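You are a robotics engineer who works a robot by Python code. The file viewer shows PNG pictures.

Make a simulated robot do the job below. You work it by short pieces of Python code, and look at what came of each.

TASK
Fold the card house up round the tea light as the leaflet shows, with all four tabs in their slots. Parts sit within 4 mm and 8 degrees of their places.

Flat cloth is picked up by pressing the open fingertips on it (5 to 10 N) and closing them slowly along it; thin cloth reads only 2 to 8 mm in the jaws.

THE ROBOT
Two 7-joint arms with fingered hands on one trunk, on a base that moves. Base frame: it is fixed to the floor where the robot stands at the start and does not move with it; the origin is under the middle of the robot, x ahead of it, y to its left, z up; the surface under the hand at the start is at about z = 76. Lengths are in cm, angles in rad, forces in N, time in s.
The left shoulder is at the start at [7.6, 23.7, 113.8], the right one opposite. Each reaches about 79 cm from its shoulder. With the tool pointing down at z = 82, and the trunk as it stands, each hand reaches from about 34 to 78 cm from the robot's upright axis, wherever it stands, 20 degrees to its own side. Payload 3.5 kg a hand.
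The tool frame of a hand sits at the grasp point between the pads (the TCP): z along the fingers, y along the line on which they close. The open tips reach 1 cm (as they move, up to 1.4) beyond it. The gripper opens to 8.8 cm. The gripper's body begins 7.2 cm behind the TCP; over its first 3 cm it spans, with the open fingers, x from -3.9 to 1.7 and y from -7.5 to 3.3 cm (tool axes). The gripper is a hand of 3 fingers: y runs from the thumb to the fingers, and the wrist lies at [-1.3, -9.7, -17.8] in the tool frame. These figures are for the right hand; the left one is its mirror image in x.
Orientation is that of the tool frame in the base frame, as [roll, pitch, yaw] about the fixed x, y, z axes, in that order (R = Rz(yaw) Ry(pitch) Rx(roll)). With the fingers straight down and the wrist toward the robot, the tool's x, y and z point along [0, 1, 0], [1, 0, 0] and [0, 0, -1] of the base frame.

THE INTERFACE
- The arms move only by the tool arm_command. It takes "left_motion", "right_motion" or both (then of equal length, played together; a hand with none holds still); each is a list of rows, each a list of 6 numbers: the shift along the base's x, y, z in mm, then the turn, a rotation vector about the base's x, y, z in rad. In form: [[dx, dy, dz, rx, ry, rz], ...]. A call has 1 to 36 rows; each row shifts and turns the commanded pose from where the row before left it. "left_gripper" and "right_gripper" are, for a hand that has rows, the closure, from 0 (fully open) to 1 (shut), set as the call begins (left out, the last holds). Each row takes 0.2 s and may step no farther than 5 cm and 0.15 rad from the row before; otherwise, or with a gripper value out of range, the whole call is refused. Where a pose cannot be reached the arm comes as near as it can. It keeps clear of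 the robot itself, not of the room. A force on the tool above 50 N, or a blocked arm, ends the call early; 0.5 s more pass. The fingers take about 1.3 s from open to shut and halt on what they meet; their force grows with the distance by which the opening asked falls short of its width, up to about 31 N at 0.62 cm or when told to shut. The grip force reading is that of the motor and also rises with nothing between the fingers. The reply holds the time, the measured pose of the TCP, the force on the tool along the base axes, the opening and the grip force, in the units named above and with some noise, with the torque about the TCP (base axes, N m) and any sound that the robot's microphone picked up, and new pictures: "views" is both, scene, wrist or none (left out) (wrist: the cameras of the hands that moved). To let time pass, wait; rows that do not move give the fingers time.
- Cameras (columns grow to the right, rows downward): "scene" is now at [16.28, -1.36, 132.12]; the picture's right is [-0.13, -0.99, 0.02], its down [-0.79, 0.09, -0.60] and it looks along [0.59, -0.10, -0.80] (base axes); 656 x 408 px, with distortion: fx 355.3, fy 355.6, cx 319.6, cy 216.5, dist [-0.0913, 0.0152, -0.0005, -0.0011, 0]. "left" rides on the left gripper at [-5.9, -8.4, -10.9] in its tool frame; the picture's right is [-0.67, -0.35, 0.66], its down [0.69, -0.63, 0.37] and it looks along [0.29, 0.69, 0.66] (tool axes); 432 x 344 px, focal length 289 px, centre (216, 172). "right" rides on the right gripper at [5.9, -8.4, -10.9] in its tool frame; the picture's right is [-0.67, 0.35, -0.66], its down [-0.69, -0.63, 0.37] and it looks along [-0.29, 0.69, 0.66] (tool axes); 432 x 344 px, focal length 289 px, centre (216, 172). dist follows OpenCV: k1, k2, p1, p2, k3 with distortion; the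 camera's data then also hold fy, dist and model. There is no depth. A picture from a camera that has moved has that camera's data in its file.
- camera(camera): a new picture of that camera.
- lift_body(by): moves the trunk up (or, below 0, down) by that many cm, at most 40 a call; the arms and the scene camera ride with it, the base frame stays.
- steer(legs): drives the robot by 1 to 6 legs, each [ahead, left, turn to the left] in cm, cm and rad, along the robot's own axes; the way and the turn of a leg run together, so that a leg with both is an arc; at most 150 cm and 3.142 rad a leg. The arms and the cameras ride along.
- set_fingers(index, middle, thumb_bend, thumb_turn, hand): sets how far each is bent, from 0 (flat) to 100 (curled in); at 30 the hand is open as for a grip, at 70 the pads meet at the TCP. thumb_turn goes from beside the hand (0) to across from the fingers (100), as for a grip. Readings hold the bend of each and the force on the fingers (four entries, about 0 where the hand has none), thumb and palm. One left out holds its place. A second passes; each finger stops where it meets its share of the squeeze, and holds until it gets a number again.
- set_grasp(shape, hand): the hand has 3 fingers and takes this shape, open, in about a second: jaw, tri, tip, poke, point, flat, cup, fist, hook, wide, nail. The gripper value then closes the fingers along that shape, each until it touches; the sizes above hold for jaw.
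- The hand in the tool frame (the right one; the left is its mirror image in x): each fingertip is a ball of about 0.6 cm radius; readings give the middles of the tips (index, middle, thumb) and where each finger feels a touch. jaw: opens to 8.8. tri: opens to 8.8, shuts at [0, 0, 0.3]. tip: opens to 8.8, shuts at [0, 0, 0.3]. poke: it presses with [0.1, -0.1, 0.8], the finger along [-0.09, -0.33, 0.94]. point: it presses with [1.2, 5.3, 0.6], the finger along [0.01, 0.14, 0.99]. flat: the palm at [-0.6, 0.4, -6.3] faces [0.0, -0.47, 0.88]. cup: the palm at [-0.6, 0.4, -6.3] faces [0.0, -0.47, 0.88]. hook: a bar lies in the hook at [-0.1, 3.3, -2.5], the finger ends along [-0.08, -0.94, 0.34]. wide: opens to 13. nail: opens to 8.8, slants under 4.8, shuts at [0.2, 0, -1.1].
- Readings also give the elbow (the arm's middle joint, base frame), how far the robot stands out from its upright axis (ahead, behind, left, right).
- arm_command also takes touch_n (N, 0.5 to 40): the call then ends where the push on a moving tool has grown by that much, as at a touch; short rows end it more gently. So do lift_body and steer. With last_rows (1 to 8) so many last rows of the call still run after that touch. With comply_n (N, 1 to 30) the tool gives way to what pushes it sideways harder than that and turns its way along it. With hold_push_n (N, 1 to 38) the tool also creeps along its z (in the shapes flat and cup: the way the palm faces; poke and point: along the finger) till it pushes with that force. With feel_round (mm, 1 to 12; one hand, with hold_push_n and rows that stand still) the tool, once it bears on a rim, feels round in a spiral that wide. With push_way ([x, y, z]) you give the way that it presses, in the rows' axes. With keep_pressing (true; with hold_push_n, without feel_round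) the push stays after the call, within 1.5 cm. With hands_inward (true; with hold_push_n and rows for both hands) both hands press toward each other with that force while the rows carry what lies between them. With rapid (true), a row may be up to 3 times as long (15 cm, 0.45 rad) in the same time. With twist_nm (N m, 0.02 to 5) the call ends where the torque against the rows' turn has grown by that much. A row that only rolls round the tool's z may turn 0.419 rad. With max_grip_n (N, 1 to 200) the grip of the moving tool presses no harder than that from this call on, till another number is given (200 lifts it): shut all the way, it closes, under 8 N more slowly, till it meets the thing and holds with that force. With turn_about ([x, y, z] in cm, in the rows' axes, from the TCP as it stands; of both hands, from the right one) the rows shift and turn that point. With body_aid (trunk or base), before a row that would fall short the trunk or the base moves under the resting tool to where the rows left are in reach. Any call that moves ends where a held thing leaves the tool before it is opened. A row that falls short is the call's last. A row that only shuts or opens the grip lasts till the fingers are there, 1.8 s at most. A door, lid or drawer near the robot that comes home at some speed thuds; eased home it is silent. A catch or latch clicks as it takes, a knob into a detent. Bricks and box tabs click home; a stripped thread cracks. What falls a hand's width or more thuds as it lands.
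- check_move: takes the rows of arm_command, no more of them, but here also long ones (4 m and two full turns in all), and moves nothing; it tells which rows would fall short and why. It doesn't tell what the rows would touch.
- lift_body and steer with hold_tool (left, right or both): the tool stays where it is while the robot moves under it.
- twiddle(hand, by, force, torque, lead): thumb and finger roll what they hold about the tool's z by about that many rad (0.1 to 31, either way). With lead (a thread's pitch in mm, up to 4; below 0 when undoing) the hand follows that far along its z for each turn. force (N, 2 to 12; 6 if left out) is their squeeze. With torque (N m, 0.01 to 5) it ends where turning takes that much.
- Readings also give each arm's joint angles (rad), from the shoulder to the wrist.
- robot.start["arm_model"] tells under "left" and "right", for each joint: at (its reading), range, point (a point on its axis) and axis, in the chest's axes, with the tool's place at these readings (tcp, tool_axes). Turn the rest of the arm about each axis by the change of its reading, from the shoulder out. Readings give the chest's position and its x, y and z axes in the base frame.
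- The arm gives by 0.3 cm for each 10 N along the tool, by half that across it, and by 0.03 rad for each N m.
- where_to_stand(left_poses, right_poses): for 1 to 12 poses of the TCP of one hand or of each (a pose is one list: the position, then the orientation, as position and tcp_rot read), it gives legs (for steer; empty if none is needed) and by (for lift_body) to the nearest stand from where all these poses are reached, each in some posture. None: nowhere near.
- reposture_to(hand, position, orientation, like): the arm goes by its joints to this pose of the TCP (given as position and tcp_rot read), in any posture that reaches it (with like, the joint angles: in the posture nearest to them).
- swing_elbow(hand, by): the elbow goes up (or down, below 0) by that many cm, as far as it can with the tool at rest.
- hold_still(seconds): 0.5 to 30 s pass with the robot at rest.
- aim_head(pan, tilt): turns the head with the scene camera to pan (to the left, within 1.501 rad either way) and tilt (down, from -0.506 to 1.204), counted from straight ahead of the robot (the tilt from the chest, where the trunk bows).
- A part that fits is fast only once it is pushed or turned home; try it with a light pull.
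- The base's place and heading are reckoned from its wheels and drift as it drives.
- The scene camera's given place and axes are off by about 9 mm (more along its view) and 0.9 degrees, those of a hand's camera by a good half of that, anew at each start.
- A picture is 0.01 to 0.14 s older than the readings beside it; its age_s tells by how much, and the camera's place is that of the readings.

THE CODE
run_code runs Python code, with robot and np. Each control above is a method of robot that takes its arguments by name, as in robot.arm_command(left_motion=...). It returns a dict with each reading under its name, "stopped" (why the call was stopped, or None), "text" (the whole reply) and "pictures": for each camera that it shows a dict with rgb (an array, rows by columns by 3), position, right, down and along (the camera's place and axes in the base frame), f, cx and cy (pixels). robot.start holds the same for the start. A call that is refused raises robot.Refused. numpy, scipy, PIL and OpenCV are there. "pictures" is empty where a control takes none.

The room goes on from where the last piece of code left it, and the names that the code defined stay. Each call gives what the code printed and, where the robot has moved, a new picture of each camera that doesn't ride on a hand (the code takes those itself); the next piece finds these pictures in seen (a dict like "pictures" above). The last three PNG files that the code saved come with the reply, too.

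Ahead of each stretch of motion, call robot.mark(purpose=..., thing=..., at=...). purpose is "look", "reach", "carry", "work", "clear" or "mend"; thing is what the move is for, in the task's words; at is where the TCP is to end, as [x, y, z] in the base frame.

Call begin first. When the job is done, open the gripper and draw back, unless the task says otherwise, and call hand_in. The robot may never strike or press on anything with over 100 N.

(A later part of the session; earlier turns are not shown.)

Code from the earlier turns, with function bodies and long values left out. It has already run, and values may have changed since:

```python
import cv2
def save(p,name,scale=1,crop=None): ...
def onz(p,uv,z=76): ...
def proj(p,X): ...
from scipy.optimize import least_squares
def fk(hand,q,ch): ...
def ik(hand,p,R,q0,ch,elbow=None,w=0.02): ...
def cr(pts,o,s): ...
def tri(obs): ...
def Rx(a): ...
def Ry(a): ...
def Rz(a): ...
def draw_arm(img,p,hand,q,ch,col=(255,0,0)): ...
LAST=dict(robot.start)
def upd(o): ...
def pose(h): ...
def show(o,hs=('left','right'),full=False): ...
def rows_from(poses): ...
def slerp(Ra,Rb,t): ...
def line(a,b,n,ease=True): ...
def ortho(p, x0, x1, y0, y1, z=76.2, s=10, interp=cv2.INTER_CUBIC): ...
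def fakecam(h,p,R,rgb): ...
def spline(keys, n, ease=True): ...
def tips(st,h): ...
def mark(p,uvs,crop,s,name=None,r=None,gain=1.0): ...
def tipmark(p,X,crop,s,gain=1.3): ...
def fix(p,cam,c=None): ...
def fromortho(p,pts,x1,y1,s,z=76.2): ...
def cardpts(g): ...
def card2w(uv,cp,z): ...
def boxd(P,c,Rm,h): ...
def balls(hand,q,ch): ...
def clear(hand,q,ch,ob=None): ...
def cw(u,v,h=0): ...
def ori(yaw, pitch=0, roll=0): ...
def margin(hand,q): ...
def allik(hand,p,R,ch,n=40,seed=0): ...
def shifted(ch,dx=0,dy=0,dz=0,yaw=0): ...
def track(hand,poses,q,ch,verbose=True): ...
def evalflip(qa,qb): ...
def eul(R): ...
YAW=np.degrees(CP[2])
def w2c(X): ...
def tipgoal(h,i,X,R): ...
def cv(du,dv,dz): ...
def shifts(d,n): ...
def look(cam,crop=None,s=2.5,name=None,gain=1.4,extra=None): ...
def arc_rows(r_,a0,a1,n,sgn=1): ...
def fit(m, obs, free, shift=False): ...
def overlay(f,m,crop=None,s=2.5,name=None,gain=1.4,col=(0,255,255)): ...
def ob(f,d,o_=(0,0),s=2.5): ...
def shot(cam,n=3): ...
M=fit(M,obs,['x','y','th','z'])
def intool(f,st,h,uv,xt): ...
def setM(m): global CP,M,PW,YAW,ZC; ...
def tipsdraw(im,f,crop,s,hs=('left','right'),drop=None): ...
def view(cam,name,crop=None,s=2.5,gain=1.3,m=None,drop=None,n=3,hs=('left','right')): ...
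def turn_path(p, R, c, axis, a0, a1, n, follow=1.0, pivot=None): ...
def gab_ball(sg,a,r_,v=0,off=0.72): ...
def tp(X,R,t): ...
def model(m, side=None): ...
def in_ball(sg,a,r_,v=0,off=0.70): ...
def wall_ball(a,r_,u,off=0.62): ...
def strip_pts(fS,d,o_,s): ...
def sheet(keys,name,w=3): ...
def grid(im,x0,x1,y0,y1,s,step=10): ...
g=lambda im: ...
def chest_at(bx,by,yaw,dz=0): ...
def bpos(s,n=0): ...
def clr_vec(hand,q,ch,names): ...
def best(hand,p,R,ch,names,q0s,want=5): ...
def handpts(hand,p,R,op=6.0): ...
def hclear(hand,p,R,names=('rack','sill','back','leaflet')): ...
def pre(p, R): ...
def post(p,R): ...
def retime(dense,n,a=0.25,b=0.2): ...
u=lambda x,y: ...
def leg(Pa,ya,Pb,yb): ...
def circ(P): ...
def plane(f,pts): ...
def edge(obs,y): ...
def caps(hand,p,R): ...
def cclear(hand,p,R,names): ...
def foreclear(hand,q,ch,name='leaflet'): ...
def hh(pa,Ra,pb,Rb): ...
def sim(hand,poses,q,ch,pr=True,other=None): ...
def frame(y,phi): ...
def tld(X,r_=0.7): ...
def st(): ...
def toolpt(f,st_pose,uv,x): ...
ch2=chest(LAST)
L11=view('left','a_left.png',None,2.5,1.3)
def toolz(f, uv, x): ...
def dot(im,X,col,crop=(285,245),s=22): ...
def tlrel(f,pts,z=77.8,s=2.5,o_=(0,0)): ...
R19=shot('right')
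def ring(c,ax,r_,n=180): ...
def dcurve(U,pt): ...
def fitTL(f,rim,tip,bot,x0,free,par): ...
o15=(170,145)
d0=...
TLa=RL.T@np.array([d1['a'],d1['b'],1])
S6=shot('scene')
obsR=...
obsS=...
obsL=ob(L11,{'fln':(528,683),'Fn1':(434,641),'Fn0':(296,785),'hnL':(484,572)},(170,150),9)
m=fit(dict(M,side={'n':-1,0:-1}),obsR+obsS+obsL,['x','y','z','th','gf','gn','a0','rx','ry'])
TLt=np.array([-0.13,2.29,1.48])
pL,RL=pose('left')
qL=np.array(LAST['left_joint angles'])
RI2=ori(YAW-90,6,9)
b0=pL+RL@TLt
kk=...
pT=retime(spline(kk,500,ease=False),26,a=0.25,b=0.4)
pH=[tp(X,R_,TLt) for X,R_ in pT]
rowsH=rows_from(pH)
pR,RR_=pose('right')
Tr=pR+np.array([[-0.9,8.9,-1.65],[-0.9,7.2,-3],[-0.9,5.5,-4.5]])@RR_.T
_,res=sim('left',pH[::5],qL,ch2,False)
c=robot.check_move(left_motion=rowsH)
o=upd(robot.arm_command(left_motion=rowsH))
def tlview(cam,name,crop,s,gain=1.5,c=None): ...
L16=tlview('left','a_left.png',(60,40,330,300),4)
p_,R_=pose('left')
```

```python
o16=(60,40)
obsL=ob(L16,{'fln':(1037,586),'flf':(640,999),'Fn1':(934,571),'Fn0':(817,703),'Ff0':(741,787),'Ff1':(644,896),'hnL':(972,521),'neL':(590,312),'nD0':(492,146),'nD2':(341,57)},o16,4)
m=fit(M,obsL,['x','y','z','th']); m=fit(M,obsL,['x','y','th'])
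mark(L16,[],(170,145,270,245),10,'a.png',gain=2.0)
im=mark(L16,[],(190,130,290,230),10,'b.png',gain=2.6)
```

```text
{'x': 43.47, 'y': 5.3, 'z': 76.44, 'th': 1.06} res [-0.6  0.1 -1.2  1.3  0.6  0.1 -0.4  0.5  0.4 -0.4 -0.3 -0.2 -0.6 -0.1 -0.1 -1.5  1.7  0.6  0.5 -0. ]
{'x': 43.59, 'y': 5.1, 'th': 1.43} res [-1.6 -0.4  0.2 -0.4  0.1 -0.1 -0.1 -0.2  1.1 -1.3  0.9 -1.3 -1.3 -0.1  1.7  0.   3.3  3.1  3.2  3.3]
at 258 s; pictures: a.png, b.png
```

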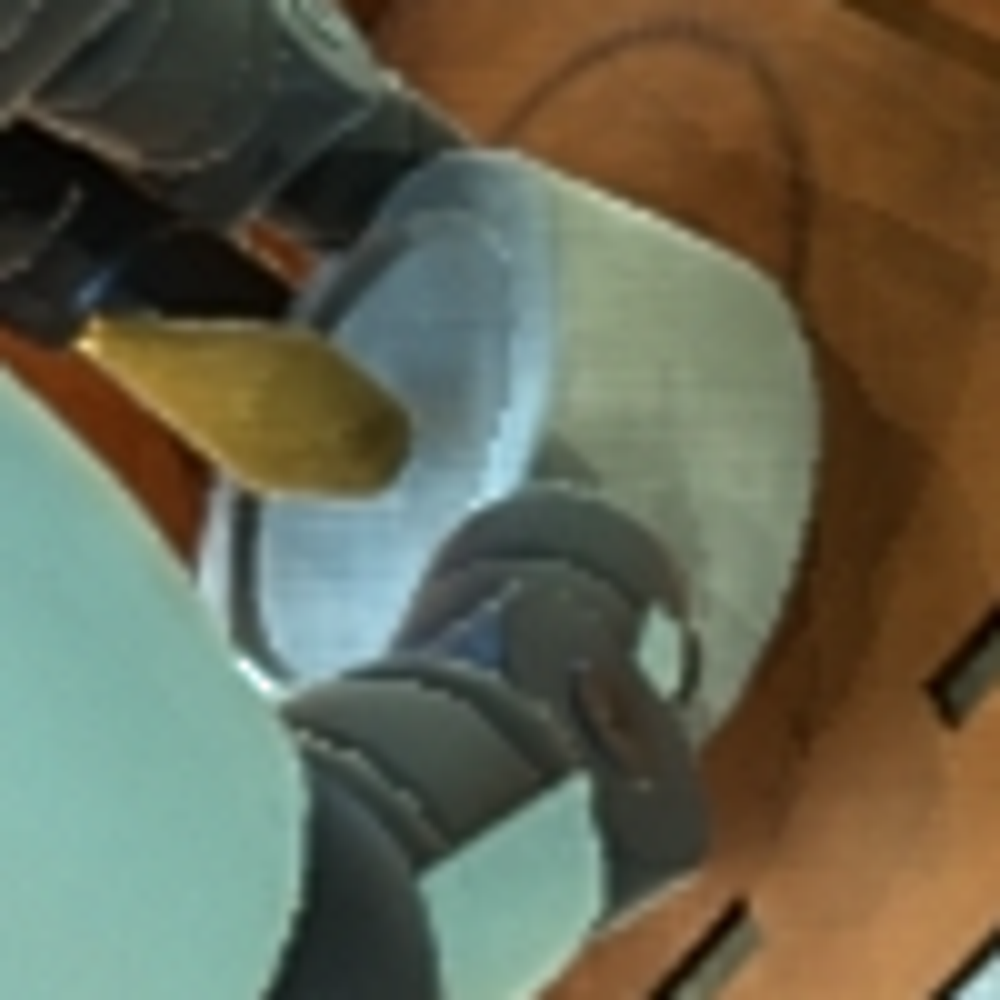

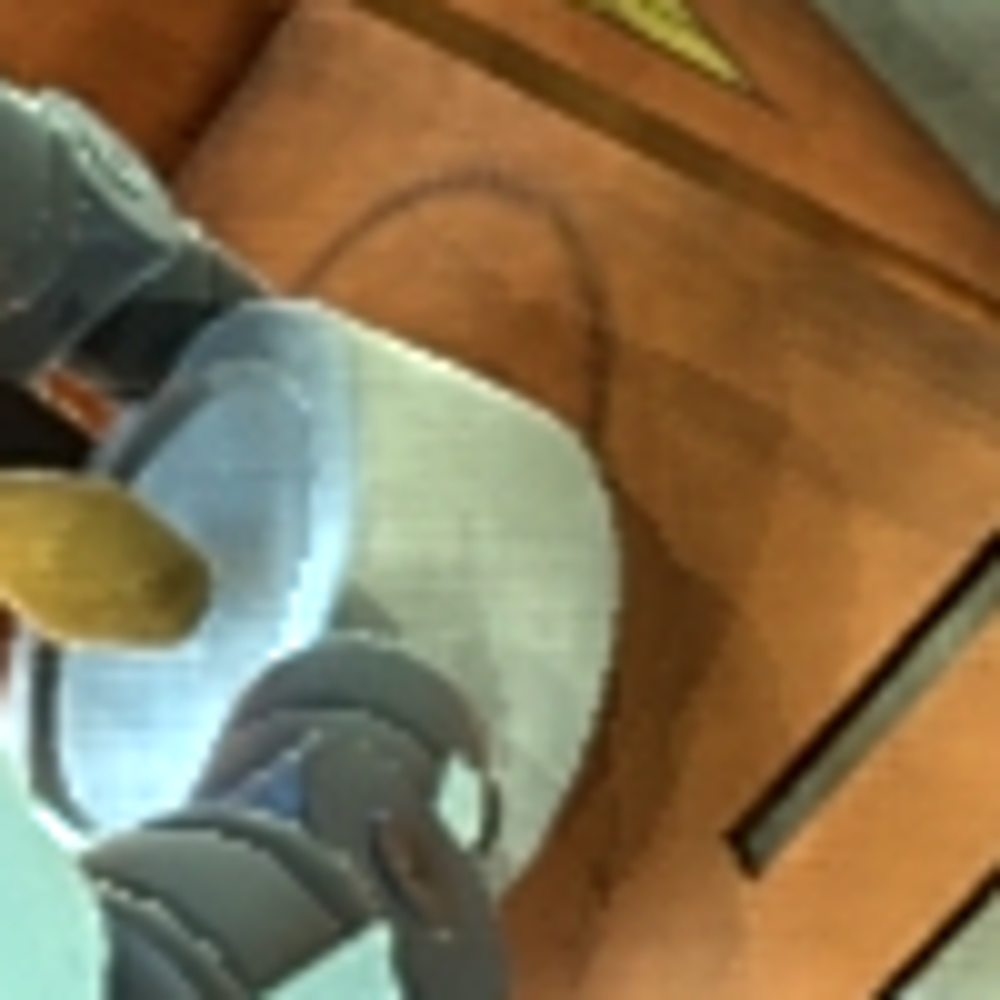

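```python
d2=fitTL(L16,cr([(480,150),(545,200),(556,330),(535,460),(200,570),(220,470),(300,300),(390,200),(270,695)],o15,10),cr([(85,335)],o15,10)[0],cr([(785,295),(820,400),(810,530),(770,650),(720,725)],o15,10),np.array([43.7,7.2,77.0,0,0]),['x','y','z','a','b'],d0)
cc,rr=circ(onz(L16,cr([(320,272),(390,205),(480,176),(560,205),(595,300),(600,410)],(190,130),10),76.25)); print('circle',cc,rr)
pL,RL=pose('left'); tl=np.array([d2['x'],d2['y'],d2['z']]); print('in tool',RL.T@(tl-pL),'was',TLt)
TLt=0.5*(TLt+RL.T@(tl-pL)); TLa=RL.T@np.array([d2['a'],d2['b'],1])
cen=0.5*(cc+np.array([m['x'],m['y']])); d=np.r_[cen,76.25+0.25]-(pL+RL@TLt); print(d)
setM(dict(M,x=m['x'],y=m['y']))
pD=spline([(pL,RL),(pL+d*[0.8,0.8,0.3],RL),(pL+d,RL)],8)
o=upd(robot.arm_command(left_motion=rows_from(pD),touch_n=2.5)); show(o); print(LAST['left_fingertips'],o.get('left_touch'))
L17=tlview('left','a_left.png',(60,40,330,300),4); S8=tlview('scene','b.png',(280,160,410,300),7); mark(L17,[],(170,135,280,245),9,'c.png',gain=2.2)
p_,R_=pose('left'); print(w2c(p_+R_@TLt))
```

```text
{'x': 43.651, 'y': 7.322, 'z': 76.859, 'a': 0.035, 'b': -0.073} 3.16
circle [43.562  4.967] 1.9907419336357004
in tool [-0.225  2.206  1.564] was [-0.13  2.29  1.48]
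[-0.116 -2.254 -0.412]
t 260.2 stopped None
left pos [43.33, 7.4, 77.61] rot [3.036, -0.162, 0.023] F [0.4, -0.6, -0.2] open 2.63 grip 9.0 ff [4.9, 4.5, 0.0, 0.0, 8.8, 0.0] elbow [14.04, 27.18, 95.38] q [0.431, 0.318, -0.349, 1.408, 1.529, -1.491, -0.93]
right pos [40.78, 0.38, 79.7] rot [-2.906, 1.072, -2.736] F [0.4, -1.0, 0.4] open 2.86 grip 2.3 ff [2.8, 0.0, 0.0, 0.0, 2.8, 0.1] elbow [27.58, -36.57, 104.04] q [0.909, 0.525, -1.669, 1.717, -0.326, -0.834, 0.569]
  | left joints allow a turn about the tool's z of: [4.538, -1.222]
[[-0.54, 4.48, 0.34], [0.81, 4.44, 0.29], [-0.49, 0.44, -0.58]] [[-0.41, 4.06, -0.04], [0.73, 4.05, 0.36], [-0.33, 0.75, -0.25]]
[[-0.173 -0.088  0.102]]
at 260 s; pictures: scene, a_left.png, b.png, c.png
```

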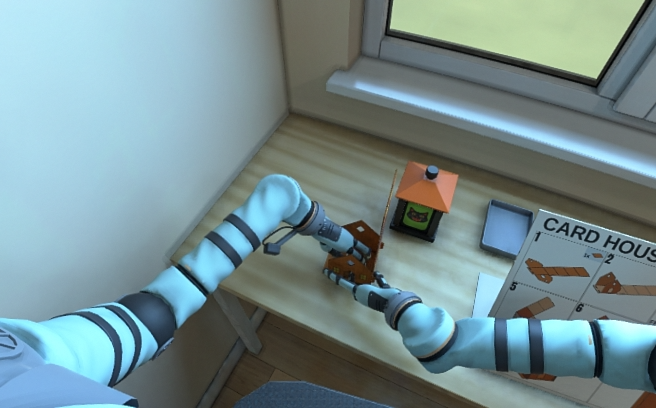

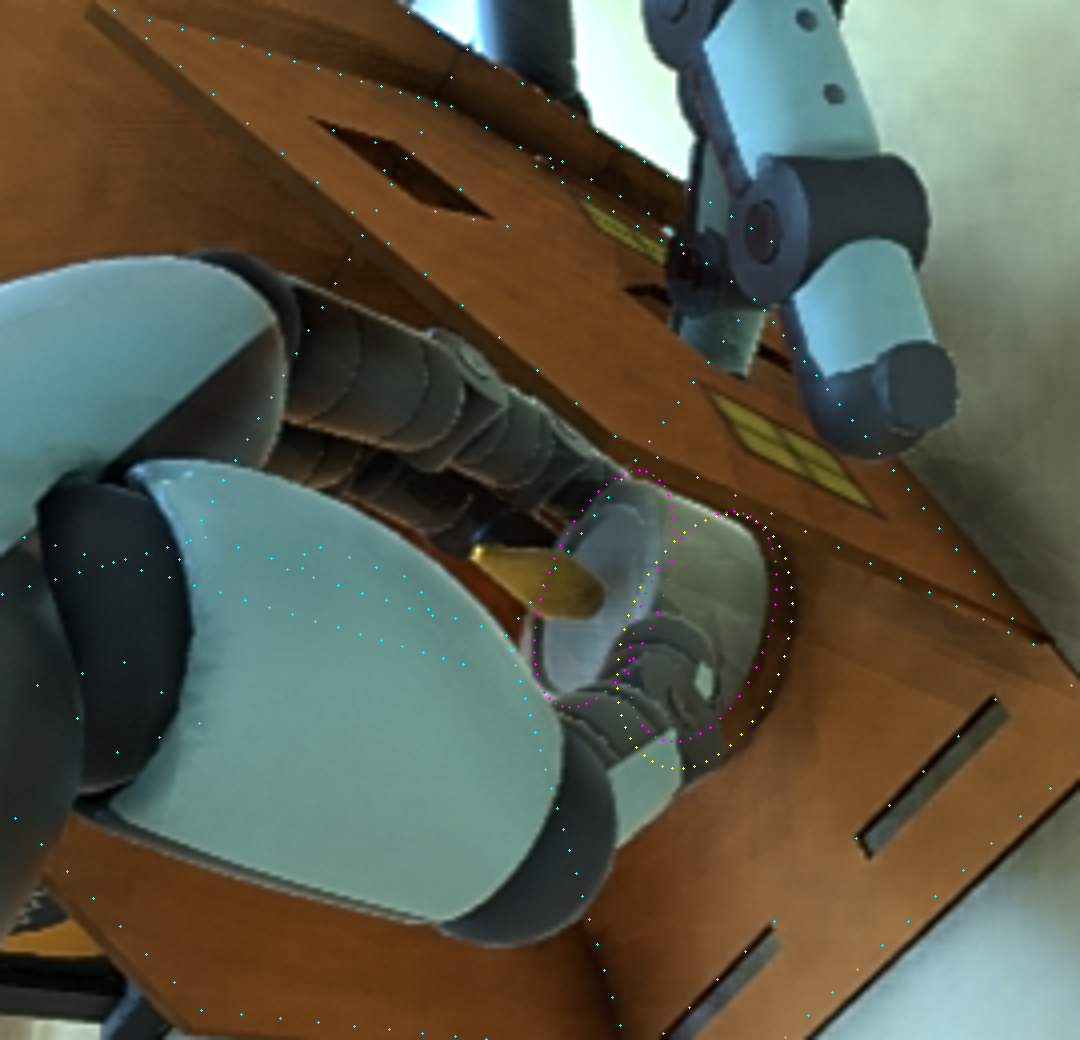

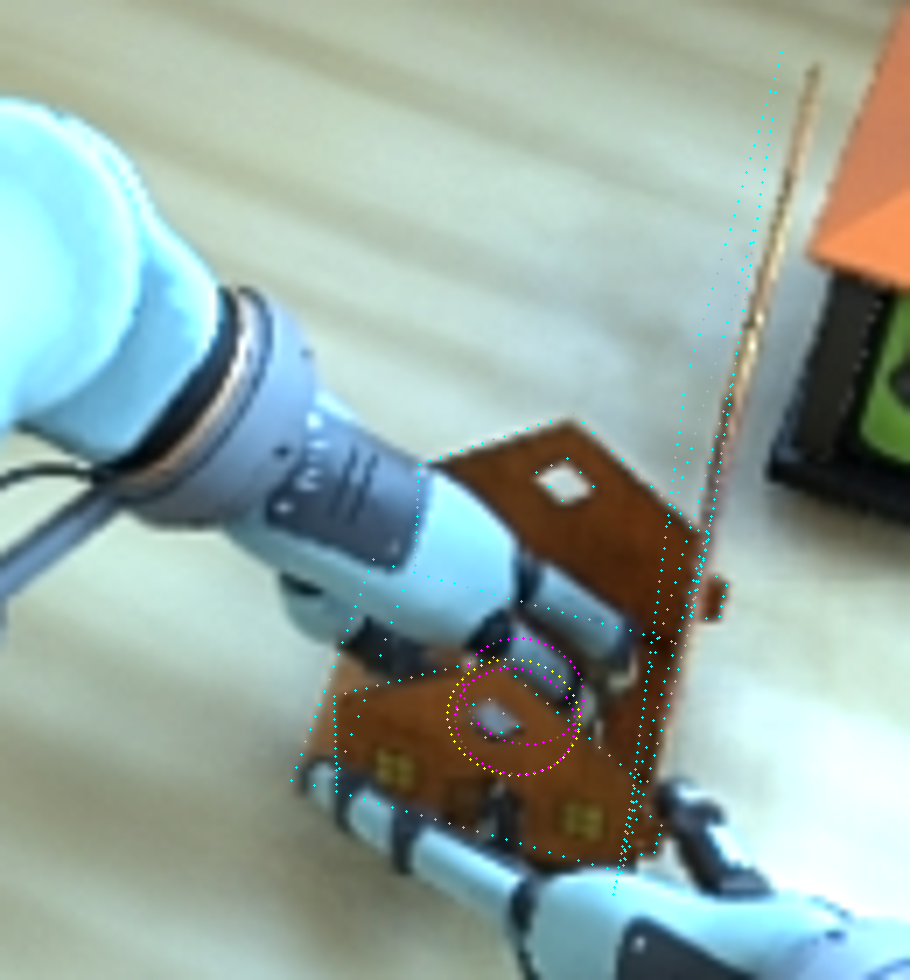

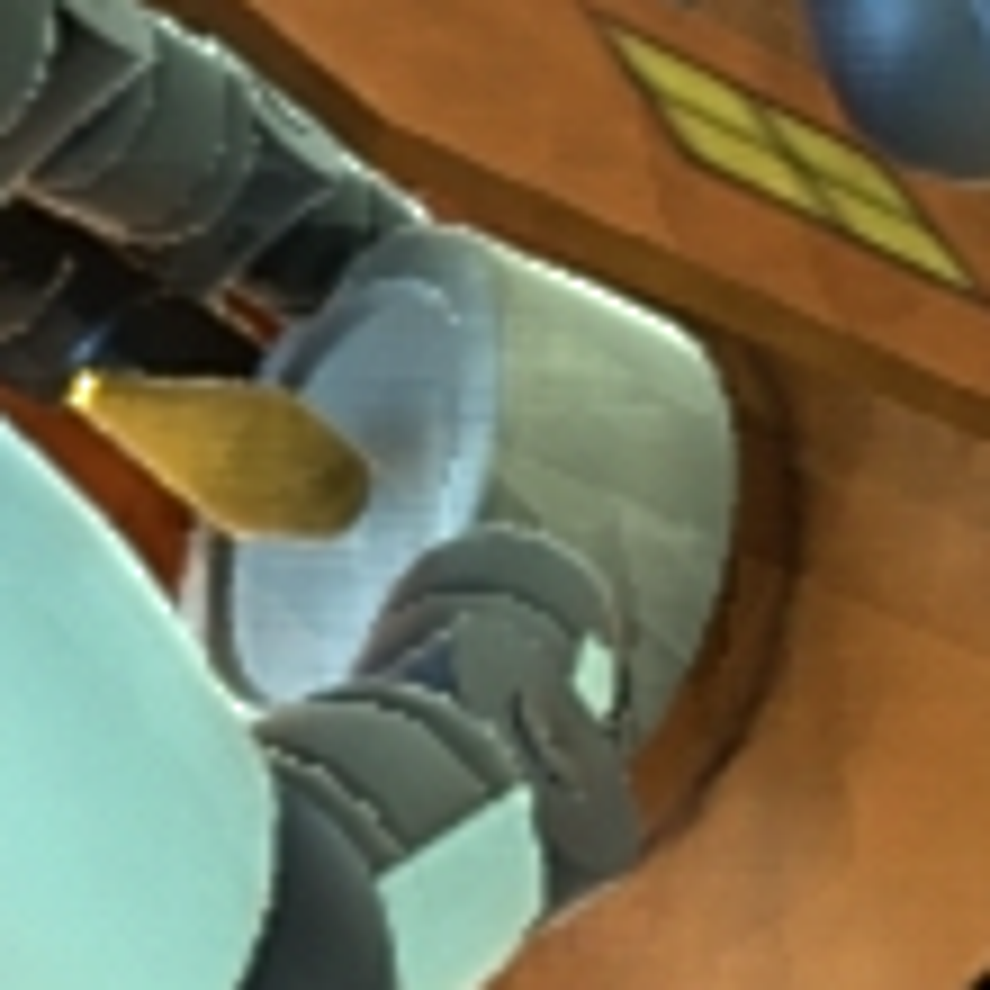

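```python
o=upd(robot.arm_command(left_motion=shifts([0.12,0,-0.08],2)+shifts([0,0,-0.3],6),touch_n=2.0)); show(o); print(LAST['left_fingertips'],o.get('left_touch'))
L18=shot('left'); mark(L18,[],(170,135,280,245),9,'c.png',gain=2.2); mark(L18,[],(60,30,380,344),3.3,'a_left.png',gain=1.6)
p_,R_=pose('left'); print(w2c(p_+R_@TLt))
```

```text
t 262.2 stopped stopped in row 7 (left hand): the force on the tool changed by as much as was asked; the commanded pose now lies on the row's line, as far along as the tool got
left pos [43.51, 7.35, 77.51] rot [3.036, -0.162, 0.021] F [-0.7, 0.9, -0.6] open 2.63 grip 9.3 ff [4.8, 4.5, 0.0, 0.0, 8.8, 0.0] elbow [14.19, 27.25, 95.69] q [0.435, 0.316, -0.349, 1.396, 1.529, -1.487, -0.941]
right pos [40.78, 0.38, 79.7] rot [-2.906, 1.072, -2.736] F [0.1, -0.2, 0.5] open 2.86 grip 3.3 ff [2.7, 0.0, 0.0, 0.0, 2.9, 0.0] elbow [27.58, -36.57, 104.04] q [0.909, 0.525, -1.669, 1.717, -0.326, -0.834, 0.569]
  | left joints allow a turn about the tool's z of: [4.538, -1.396]
  | stopped in row 7 (left hand): the force on the tool changed by as much as was asked; the commanded pose now lies on the row's line, as far along as the tool got
[[-0.54, 4.48, 0.34], [0.81, 4.44, 0.29], [-0.49, 0.44, -0.58]] [[-0.41, 4.08, -0.14], [0.78, 3.97, 0.35], [-0.32, 0.79, -0.36]]
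[[ 0.001 -0.142  0.002]]
at 262 s; pictures: scene, c.png, a_left.png
```

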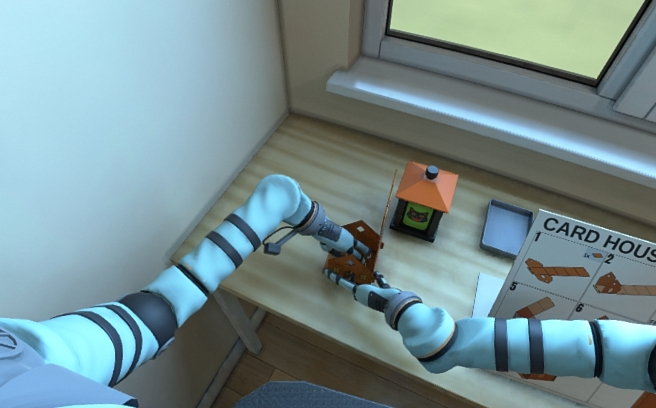

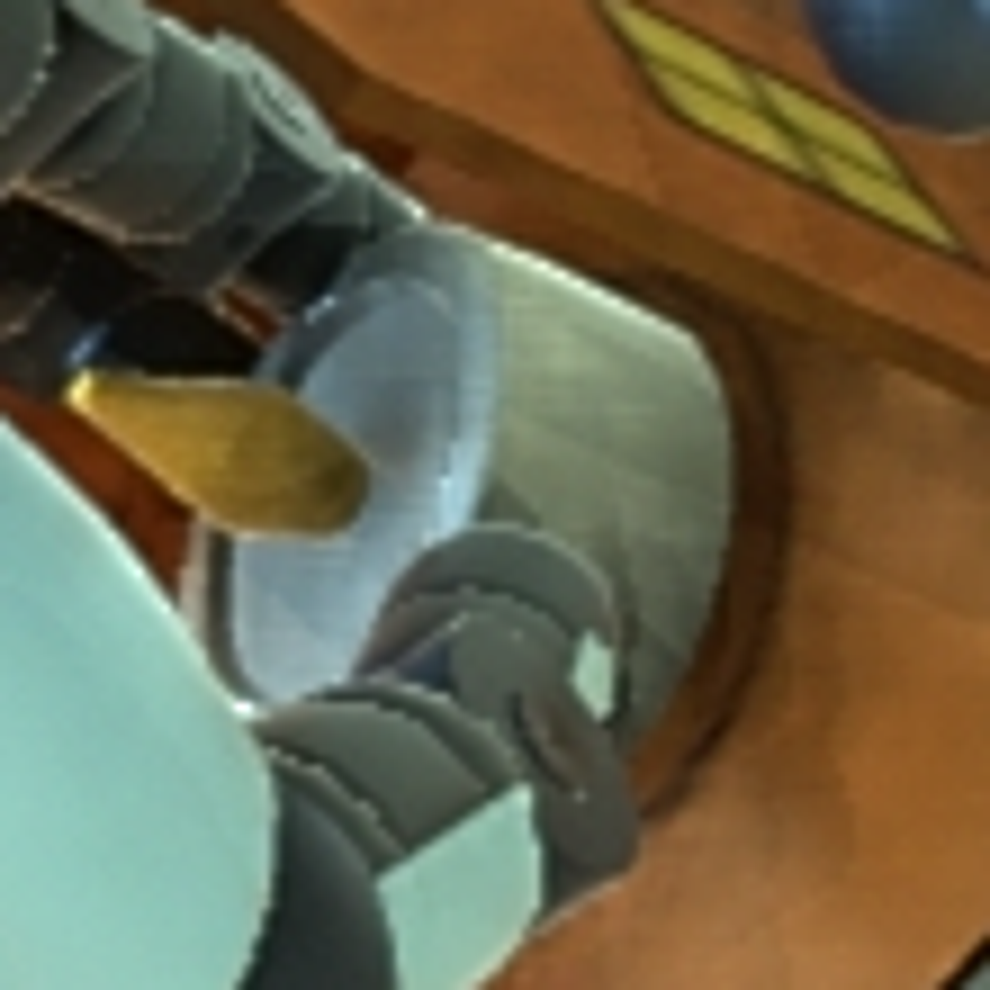

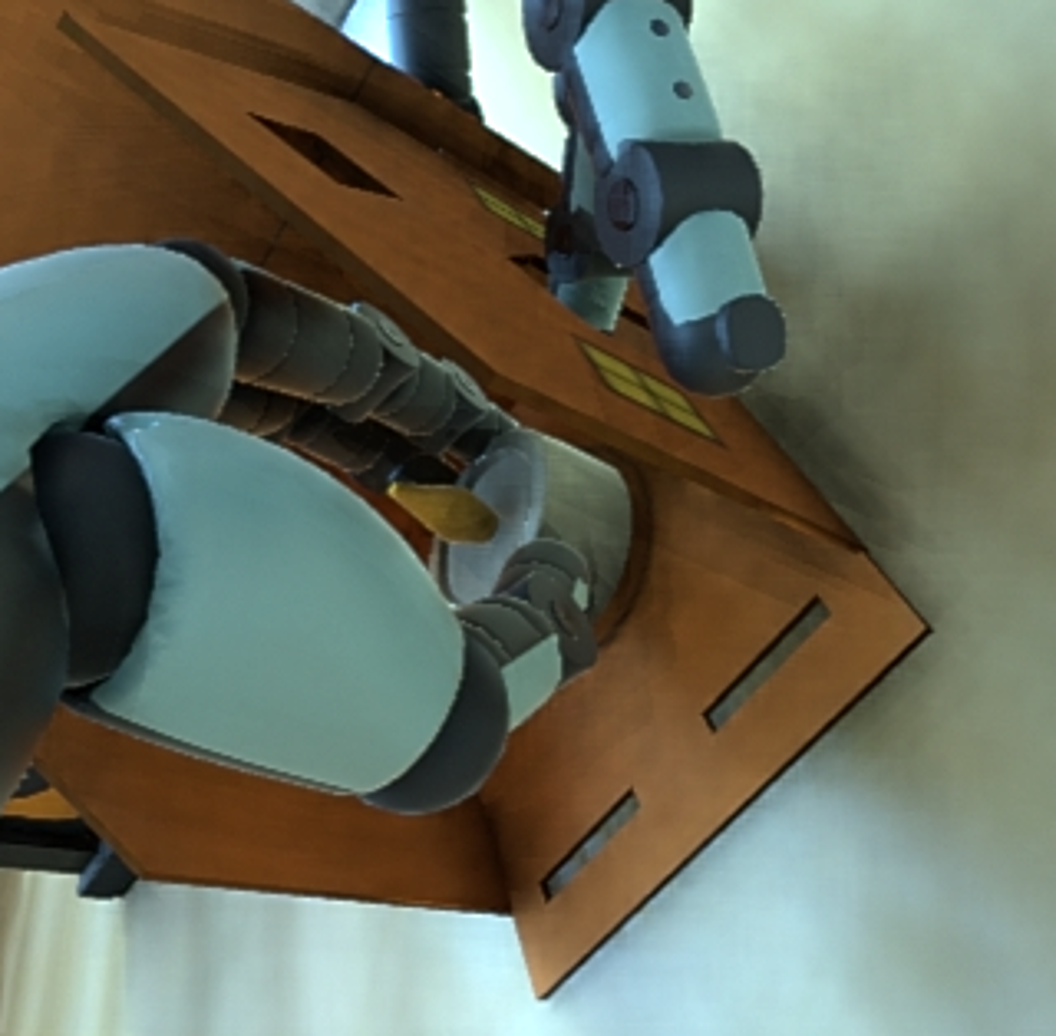

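```python
robot.mark(purpose='clear',thing='tea light',at=[43.5,9,92])
o=upd(robot.set_fingers(hand='left',index=34,middle=34,thumb_bend=62)); show(o); print(LAST['left_fingertips'],o.get('left_touch')); print(w2c(tips(LAST,'left')).round(2))
L19=shot('left'); mark(L19,[],(170,135,280,245),9,'c.png',gain=2.2); mark(L19,[],(60,30,380,344),3.3,'a_left.png',gain=1.6)
```

```text
t 263.4 stopped None
left pos [43.52, 7.35, 77.5] rot [3.036, -0.162, 0.021] F [0.2, -0.4, 0.2] open 4.71 grip 0.0 ff [0.1, 0.0, 0.0, 0.0, 0.1, 0.0] elbow [14.19, 27.25, 95.69] q [0.435, 0.316, -0.349, 1.396, 1.527, -1.485, -0.941]
right pos [40.78, 0.38, 79.7] rot [-2.906, 1.072, -2.736] F [0.2, -0.1, -0.2] open 2.86 grip 3.2 ff [2.8, 0.0, 0.1, 0.0, 2.9, 0.0] elbow [27.58, -36.57, 104.04] q [0.909, 0.525, -1.669, 1.717, -0.326, -0.834, 0.569]
[[-0.47, 4.6, 0.3], [1.09, 4.46, 0.34], [0.02, -1.64, 0.23]] None
[[-0.51 -2.35  1.39]
 [ 1.04 -2.22  1.59]
 [ 0.06  3.86  0.89]]
at 263 s; pictures: scene, c.png, a_left.png
```

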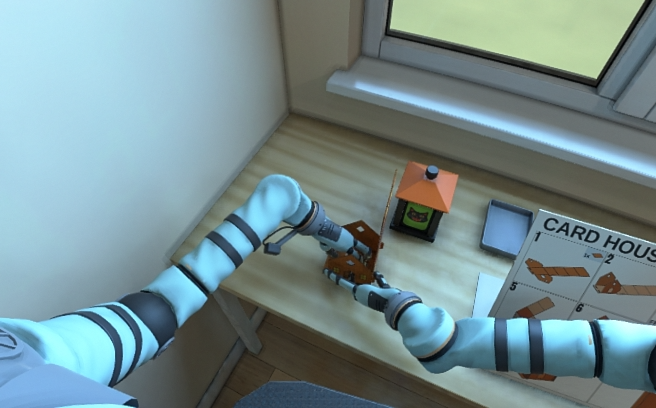

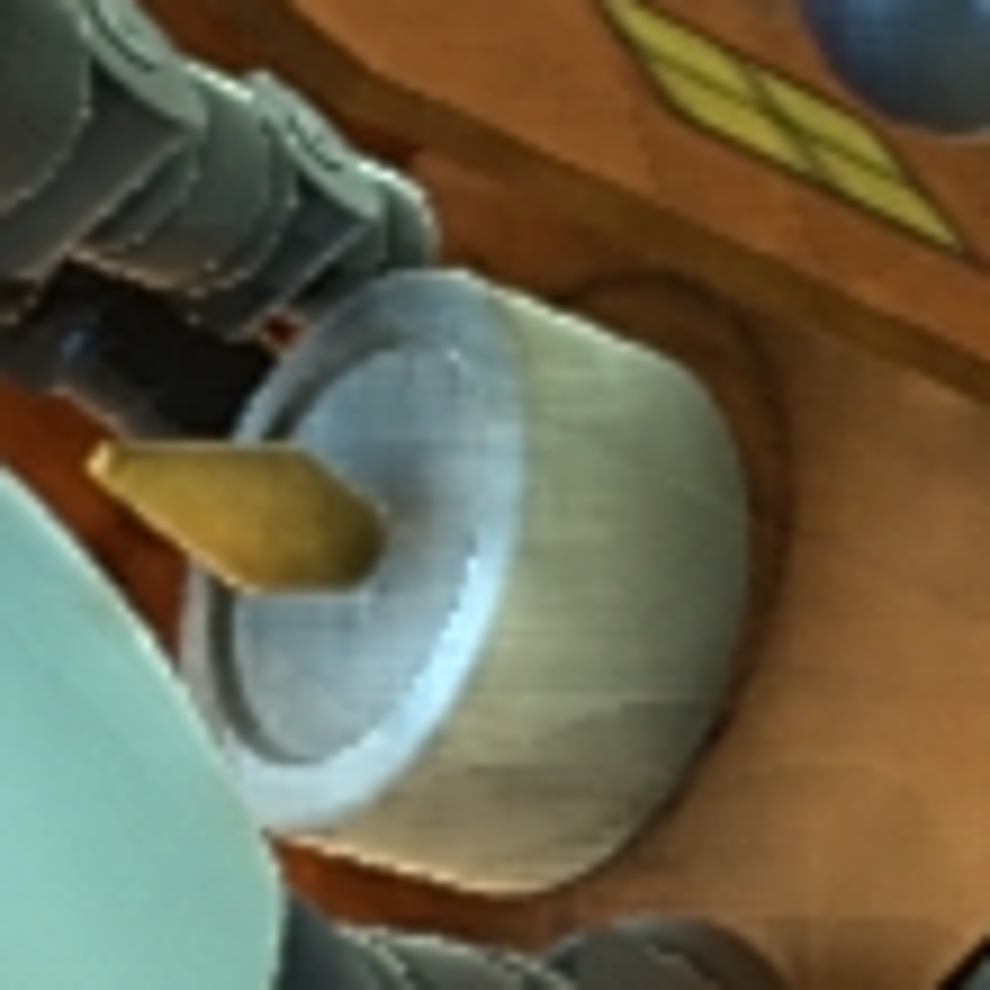

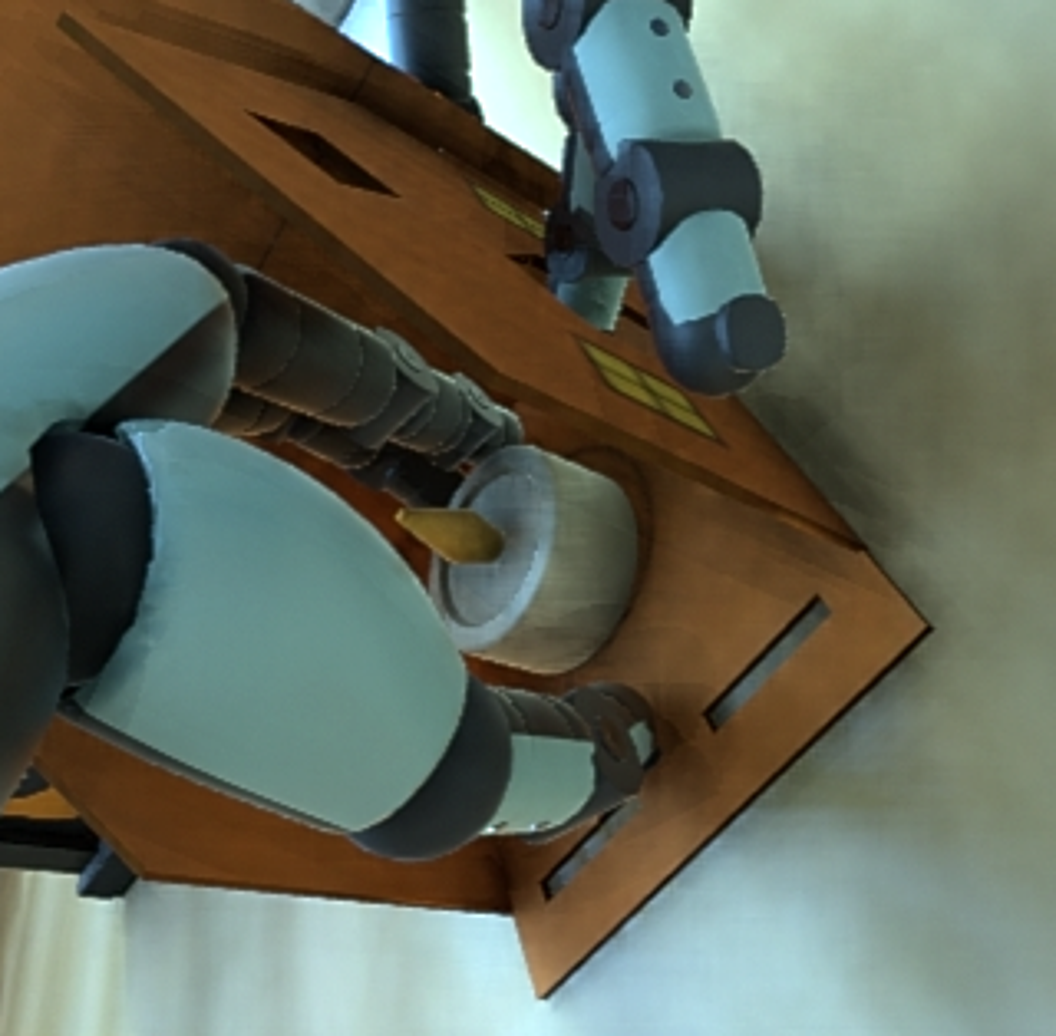

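```python
o19=(170,135)
d3=fitTL(L19,cr([(430,270),(500,310),(525,440),(500,600),(440,730),(370,810),(300,833),(183,620),(235,440),(300,340)],o19,9),cr([(98,460)],o19,9)[0],cr([(700,385),(748,520),(725,690),(650,820),(560,885)],o19,9),np.array([43.7,5.2]),['x','y'],dict(d0,z=76.25,a=0,b=0))
cpts=cr([(580,292),(650,272),(720,300),(770,380),(788,480),(775,600),(730,720)],o19,9)
for z in (76.25,76.45):
    d3=fitTL(L19,cr([(430,270),(500,310),(525,440),(500,600),(440,730),(370,810),(300,833),(183,620),(235,440),(300,340)],o19,9),cr([(98,460)],o19,9)[0],cr([(700,385),(748,520),(725,690),(650,820),(560,885)],o19,9),np.array([43.7,5.2]),['x','y'],dict(d0,z=z,a=0,b=0))
    P=onz(L19,cpts,z); cc,rr=circ(P); s_=least_squares(lambda c:np.hypot(*(P[:,:2]-c).T)-1.97,cc)
    mm=fit(dict(M,z=z),ob(L19,{'fln':(929,628),'flf':(540,996),'Fn1':(824,602),'Fn0':(707,723),'Ff1':(545,892),'hnL':(862,552),'hfL':(513,912)},(60,30),3.3),['x','y','th'])
    t_=np.array([d3['x'],d3['y']]); print(z,'circle',cc.round(2),round(rr,2),'off',(t_-cc).round(2),(t_-s_.x).round(2),'vs floor',(t_-[mm['x'],mm['y']]).round(2))
```

```text
{'x': 43.911, 'y': 5.264} 1.48
{'x': 43.911, 'y': 5.264} 1.48
{'x': 43.64, 'y': 5.18, 'th': 1.73} res [-1.5 -0.1  1.2 -0.   0.3  0.7  1.   0.1  1.4 -0.6 -1.8  1.7  2.5 -1.3]
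76.25 circle [43.75  5.  ] 2.1 off [0.16 0.26] [0.32 0.24] vs floor [0.27 0.09]
{'x': 43.77, 'y': 5.49} 0.99
{'x': 43.51, 'y': 5.29, 'th': 1.4} res [-0.4 -0.4 -0.2  0.8  0.7  0.1  0.6 -0.   0.1 -0.3 -1.1  0.9  1.1 -1. ]
76.45 circle [43.61  5.23] 2.06 off [0.17 0.26] [0.27 0.25] vs floor [0.26 0.2 ]
at 263 s; pictures: none, as the robot has not moved
```

```python
robot.mark(purpose='mend',thing='tea light',at=[43.45,7.15,77.45])
o=upd(robot.arm_command(left_motion=shifts([0.15,0,-0.08],2),max_grip_n=3))
o=upd(robot.set_fingers(hand='left',index=38,middle=37,thumb_bend=76)); show(o,['left']); print(LAST['left_fingertips'],o.get('left_touch')); print(w2c(tips(LAST,'left')).round(2))
L20=shot('left'); mark(L20,[],(170,135,280,245),9,'c.png',gain=2.2);
```

```text
t 265.2 stopped None
left pos [43.62, 7.58, 77.34] rot [3.036, -0.162, 0.021] F [0.2, -0.4, 1.2] open 4.35 grip 0.0 ff [0.0, 0.0, 0.0, 0.0, 0.0, 0.1] elbow [14.24, 27.28, 95.49] q [0.438, 0.314, -0.347, 1.386, 1.529, -1.484, -0.948]
[[-0.53, 4.65, 0.27], [1.05, 4.13, 0.31], [0.06, -1.14, 0.15]] None
[[-0.47 -2.17  1.25]
 [ 1.1  -1.66  1.41]
 [ 0.18  3.6   0.86]]
at 265 s; pictures: scene, c.png
```

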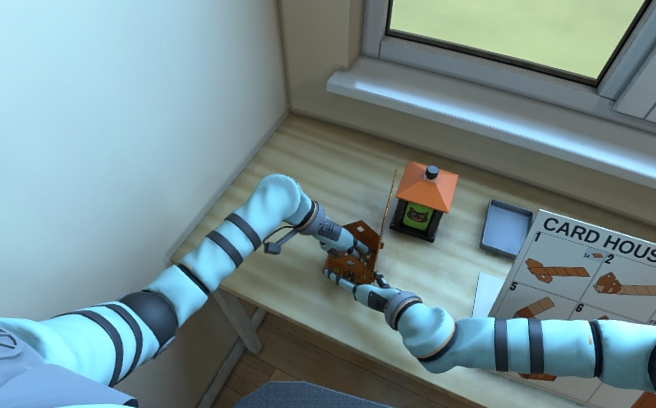

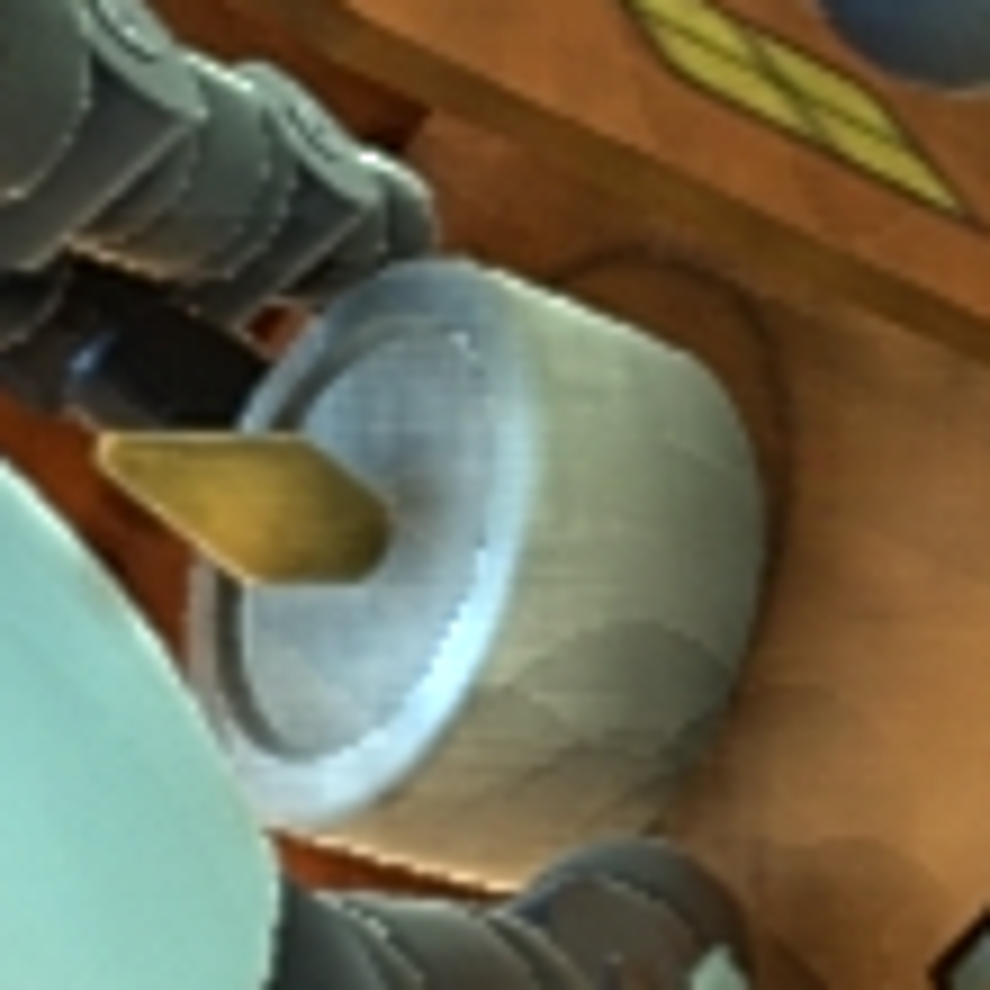

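```python
o=upd(robot.hold_still(seconds=1.5)); show(o,['left']); print(LAST['left_fingertips'],o.get('left_touch')); print(w2c(tips(LAST,'left')).round(2))
L20=shot('left'); mark(L20,[],(170,135,280,245),9,'c.png',gain=2.2);
```

```text
t 266.7 stopped None
left pos [43.62, 7.58, 77.34] rot [3.036, -0.162, 0.021] F [-0.4, 0.3, -0.7] open 4.35 grip 0.0 ff [0.1, 0.0, 0.0, 0.0, 0.0, 0.0] elbow [14.24, 27.28, 95.49] q [0.438, 0.314, -0.347, 1.386, 1.529, -1.484, -0.948]
[[-0.53, 4.65, 0.27], [1.05, 4.13, 0.31], [0.06, -1.14, 0.15]] None
[[-0.47 -2.17  1.25]
 [ 1.1  -1.66  1.41]
 [ 0.18  3.6   0.86]]
at 267 s; pictures: scene, c.png
```

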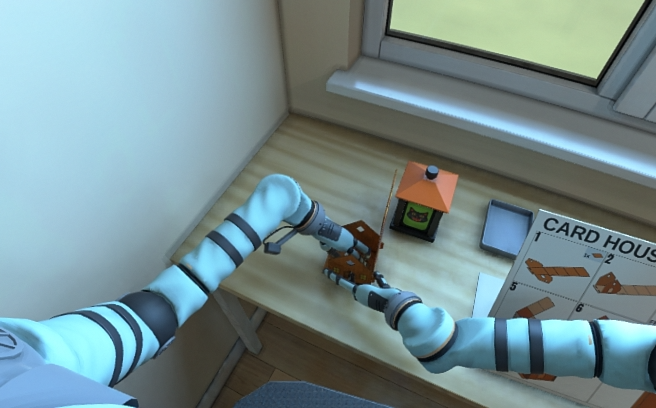

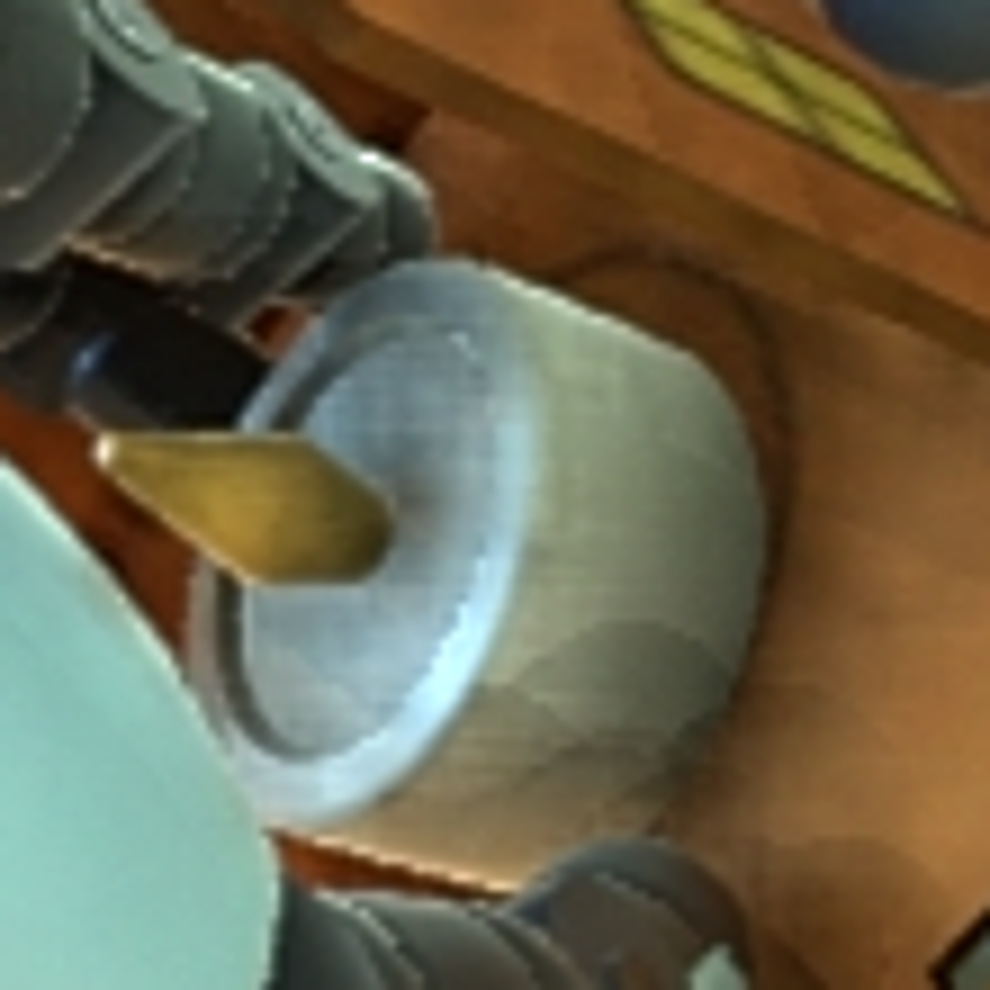

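```python
o=upd(robot.set_fingers(hand='left',thumb_bend=88)); show(o,['left']); print(LAST['left_fingertips'],o.get('left_touch'),LAST['left_bend']); print(w2c(tips(LAST,'left')).round(2))
L20=shot('left'); mark(L20,[],(170,135,280,245),9,'c.png',gain=2.2);
```

```text
t 268.0 stopped None
left pos [43.62, 7.58, 77.34] rot [3.036, -0.162, 0.021] F [0.5, 0.3, 0.1] open 3.17 grip 1.6 ff [0.7, 1.1, 0.0, 0.1, 1.8, 0.0] elbow [14.24, 27.28, 95.49] q [0.438, 0.314, -0.347, 1.386, 1.529, -1.484, -0.948]
[[-0.53, 4.65, 0.27], [1.0, 4.28, 0.22], [-0.26, 0.08, -0.2]] [[-0.55, 4.06, -0.15], [0.79, 3.91, 0.25], [-0.2, 0.62, -0.09]] [32.0, 36.0, 76.0, 100.0]
[[-0.47 -2.17  1.25]
 [ 1.04 -1.8   1.51]
 [-0.21  2.42  1.28]]
at 268 s; pictures: scene, c.png
```

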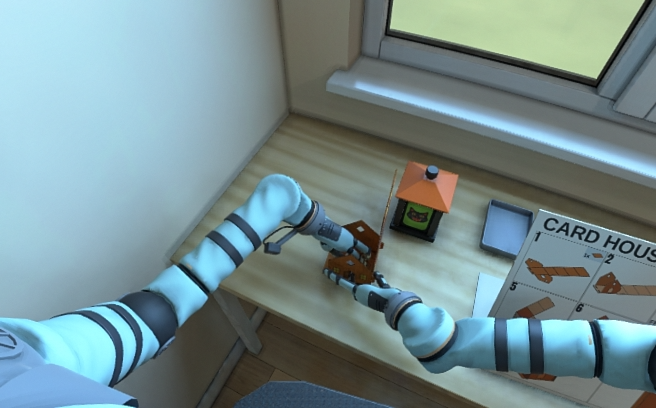

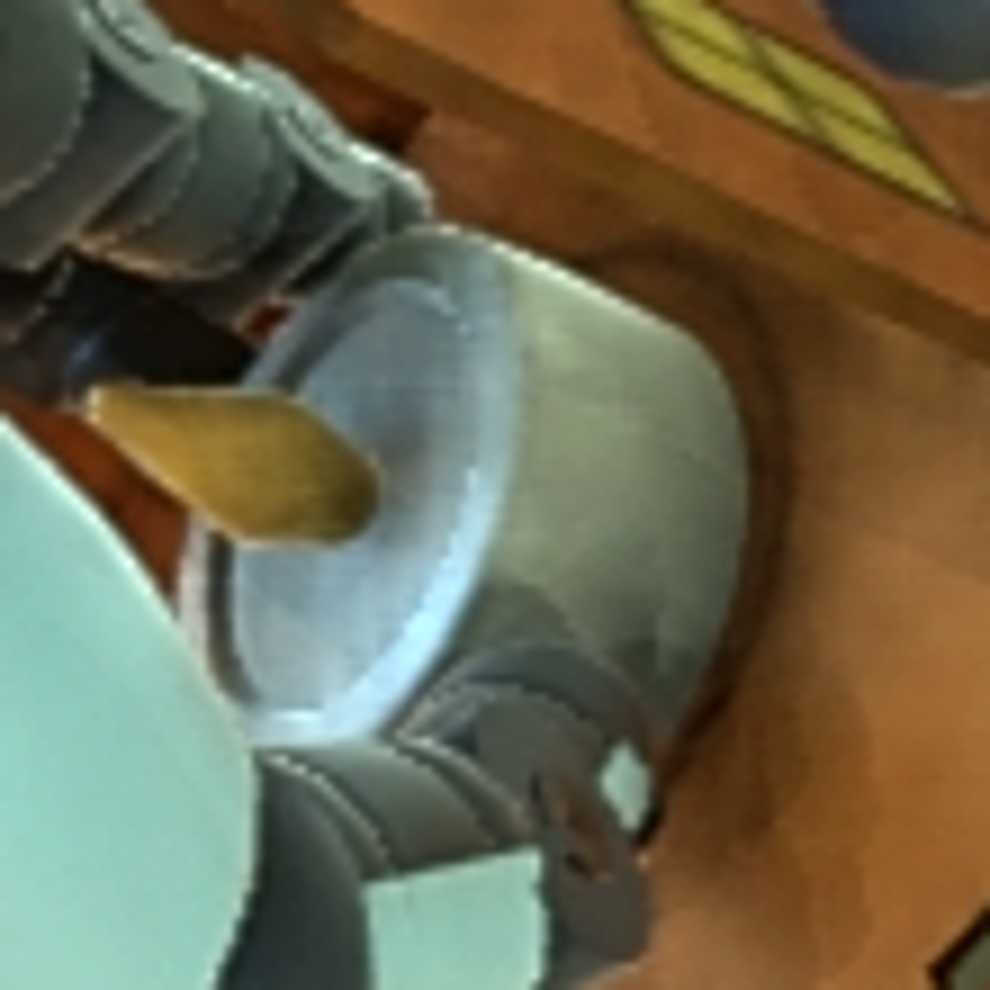

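```python
def measure(f,rim,tip,bot,cpts,o_=(170,135),s=9,tilt=False,z=76.4):
    if tilt: d=fitTL(f,cr(rim,o_,s),cr([tip],o_,s)[0],cr(bot,o_,s),np.array([43.7,5.2,0,0]),['x','y','a','b'],dict(d0,z=z))
    else: d=fitTL(f,cr(rim,o_,s),cr([tip],o_,s)[0],cr(bot,o_,s),np.array([43.7,5.2]),['x','y'],dict(d0,z=z,a=0,b=0))
    P=onz(f,cr(cpts,o_,s),z); cc,rr=circ(P); s_=least_squares(lambda c:np.hypot(*(P[:,:2]-c).T)-1.98,cc); t_=np.array([d['x'],d['y']])
    print('circle',cc.round(2),round(rr,2),'off',(t_-cc).round(2),(t_-s_.x).round(2)); return t_
a_=([(440,227),(505,275),(521,400),(500,550),(440,665),(380,735),(180,590),(243,385),(320,285)],(97,403),[(705,350),(745,470),(735,600),(695,710)],[(590,262),(655,248),(725,280),(770,360),(788,470),(772,600),(720,720)])
measure(L20,*a_); measure(L20,*a_,tilt=True)
mark(L20,[],(60,30,380,344),3.3,'a_left.png',gain=1.6);
```

```text
{'x': 43.772, 'y': 5.529} 1.25
circle [43.73  5.41] 2.1 off [0.04 0.12] [0.19 0.09]
{'x': 43.795, 'y': 5.588, 'a': -0.011, 'b': -0.025} 0.85
circle [43.73  5.41] 2.1 off [0.06 0.18] [0.21 0.15]
at 268 s; pictures: a_left.png
```

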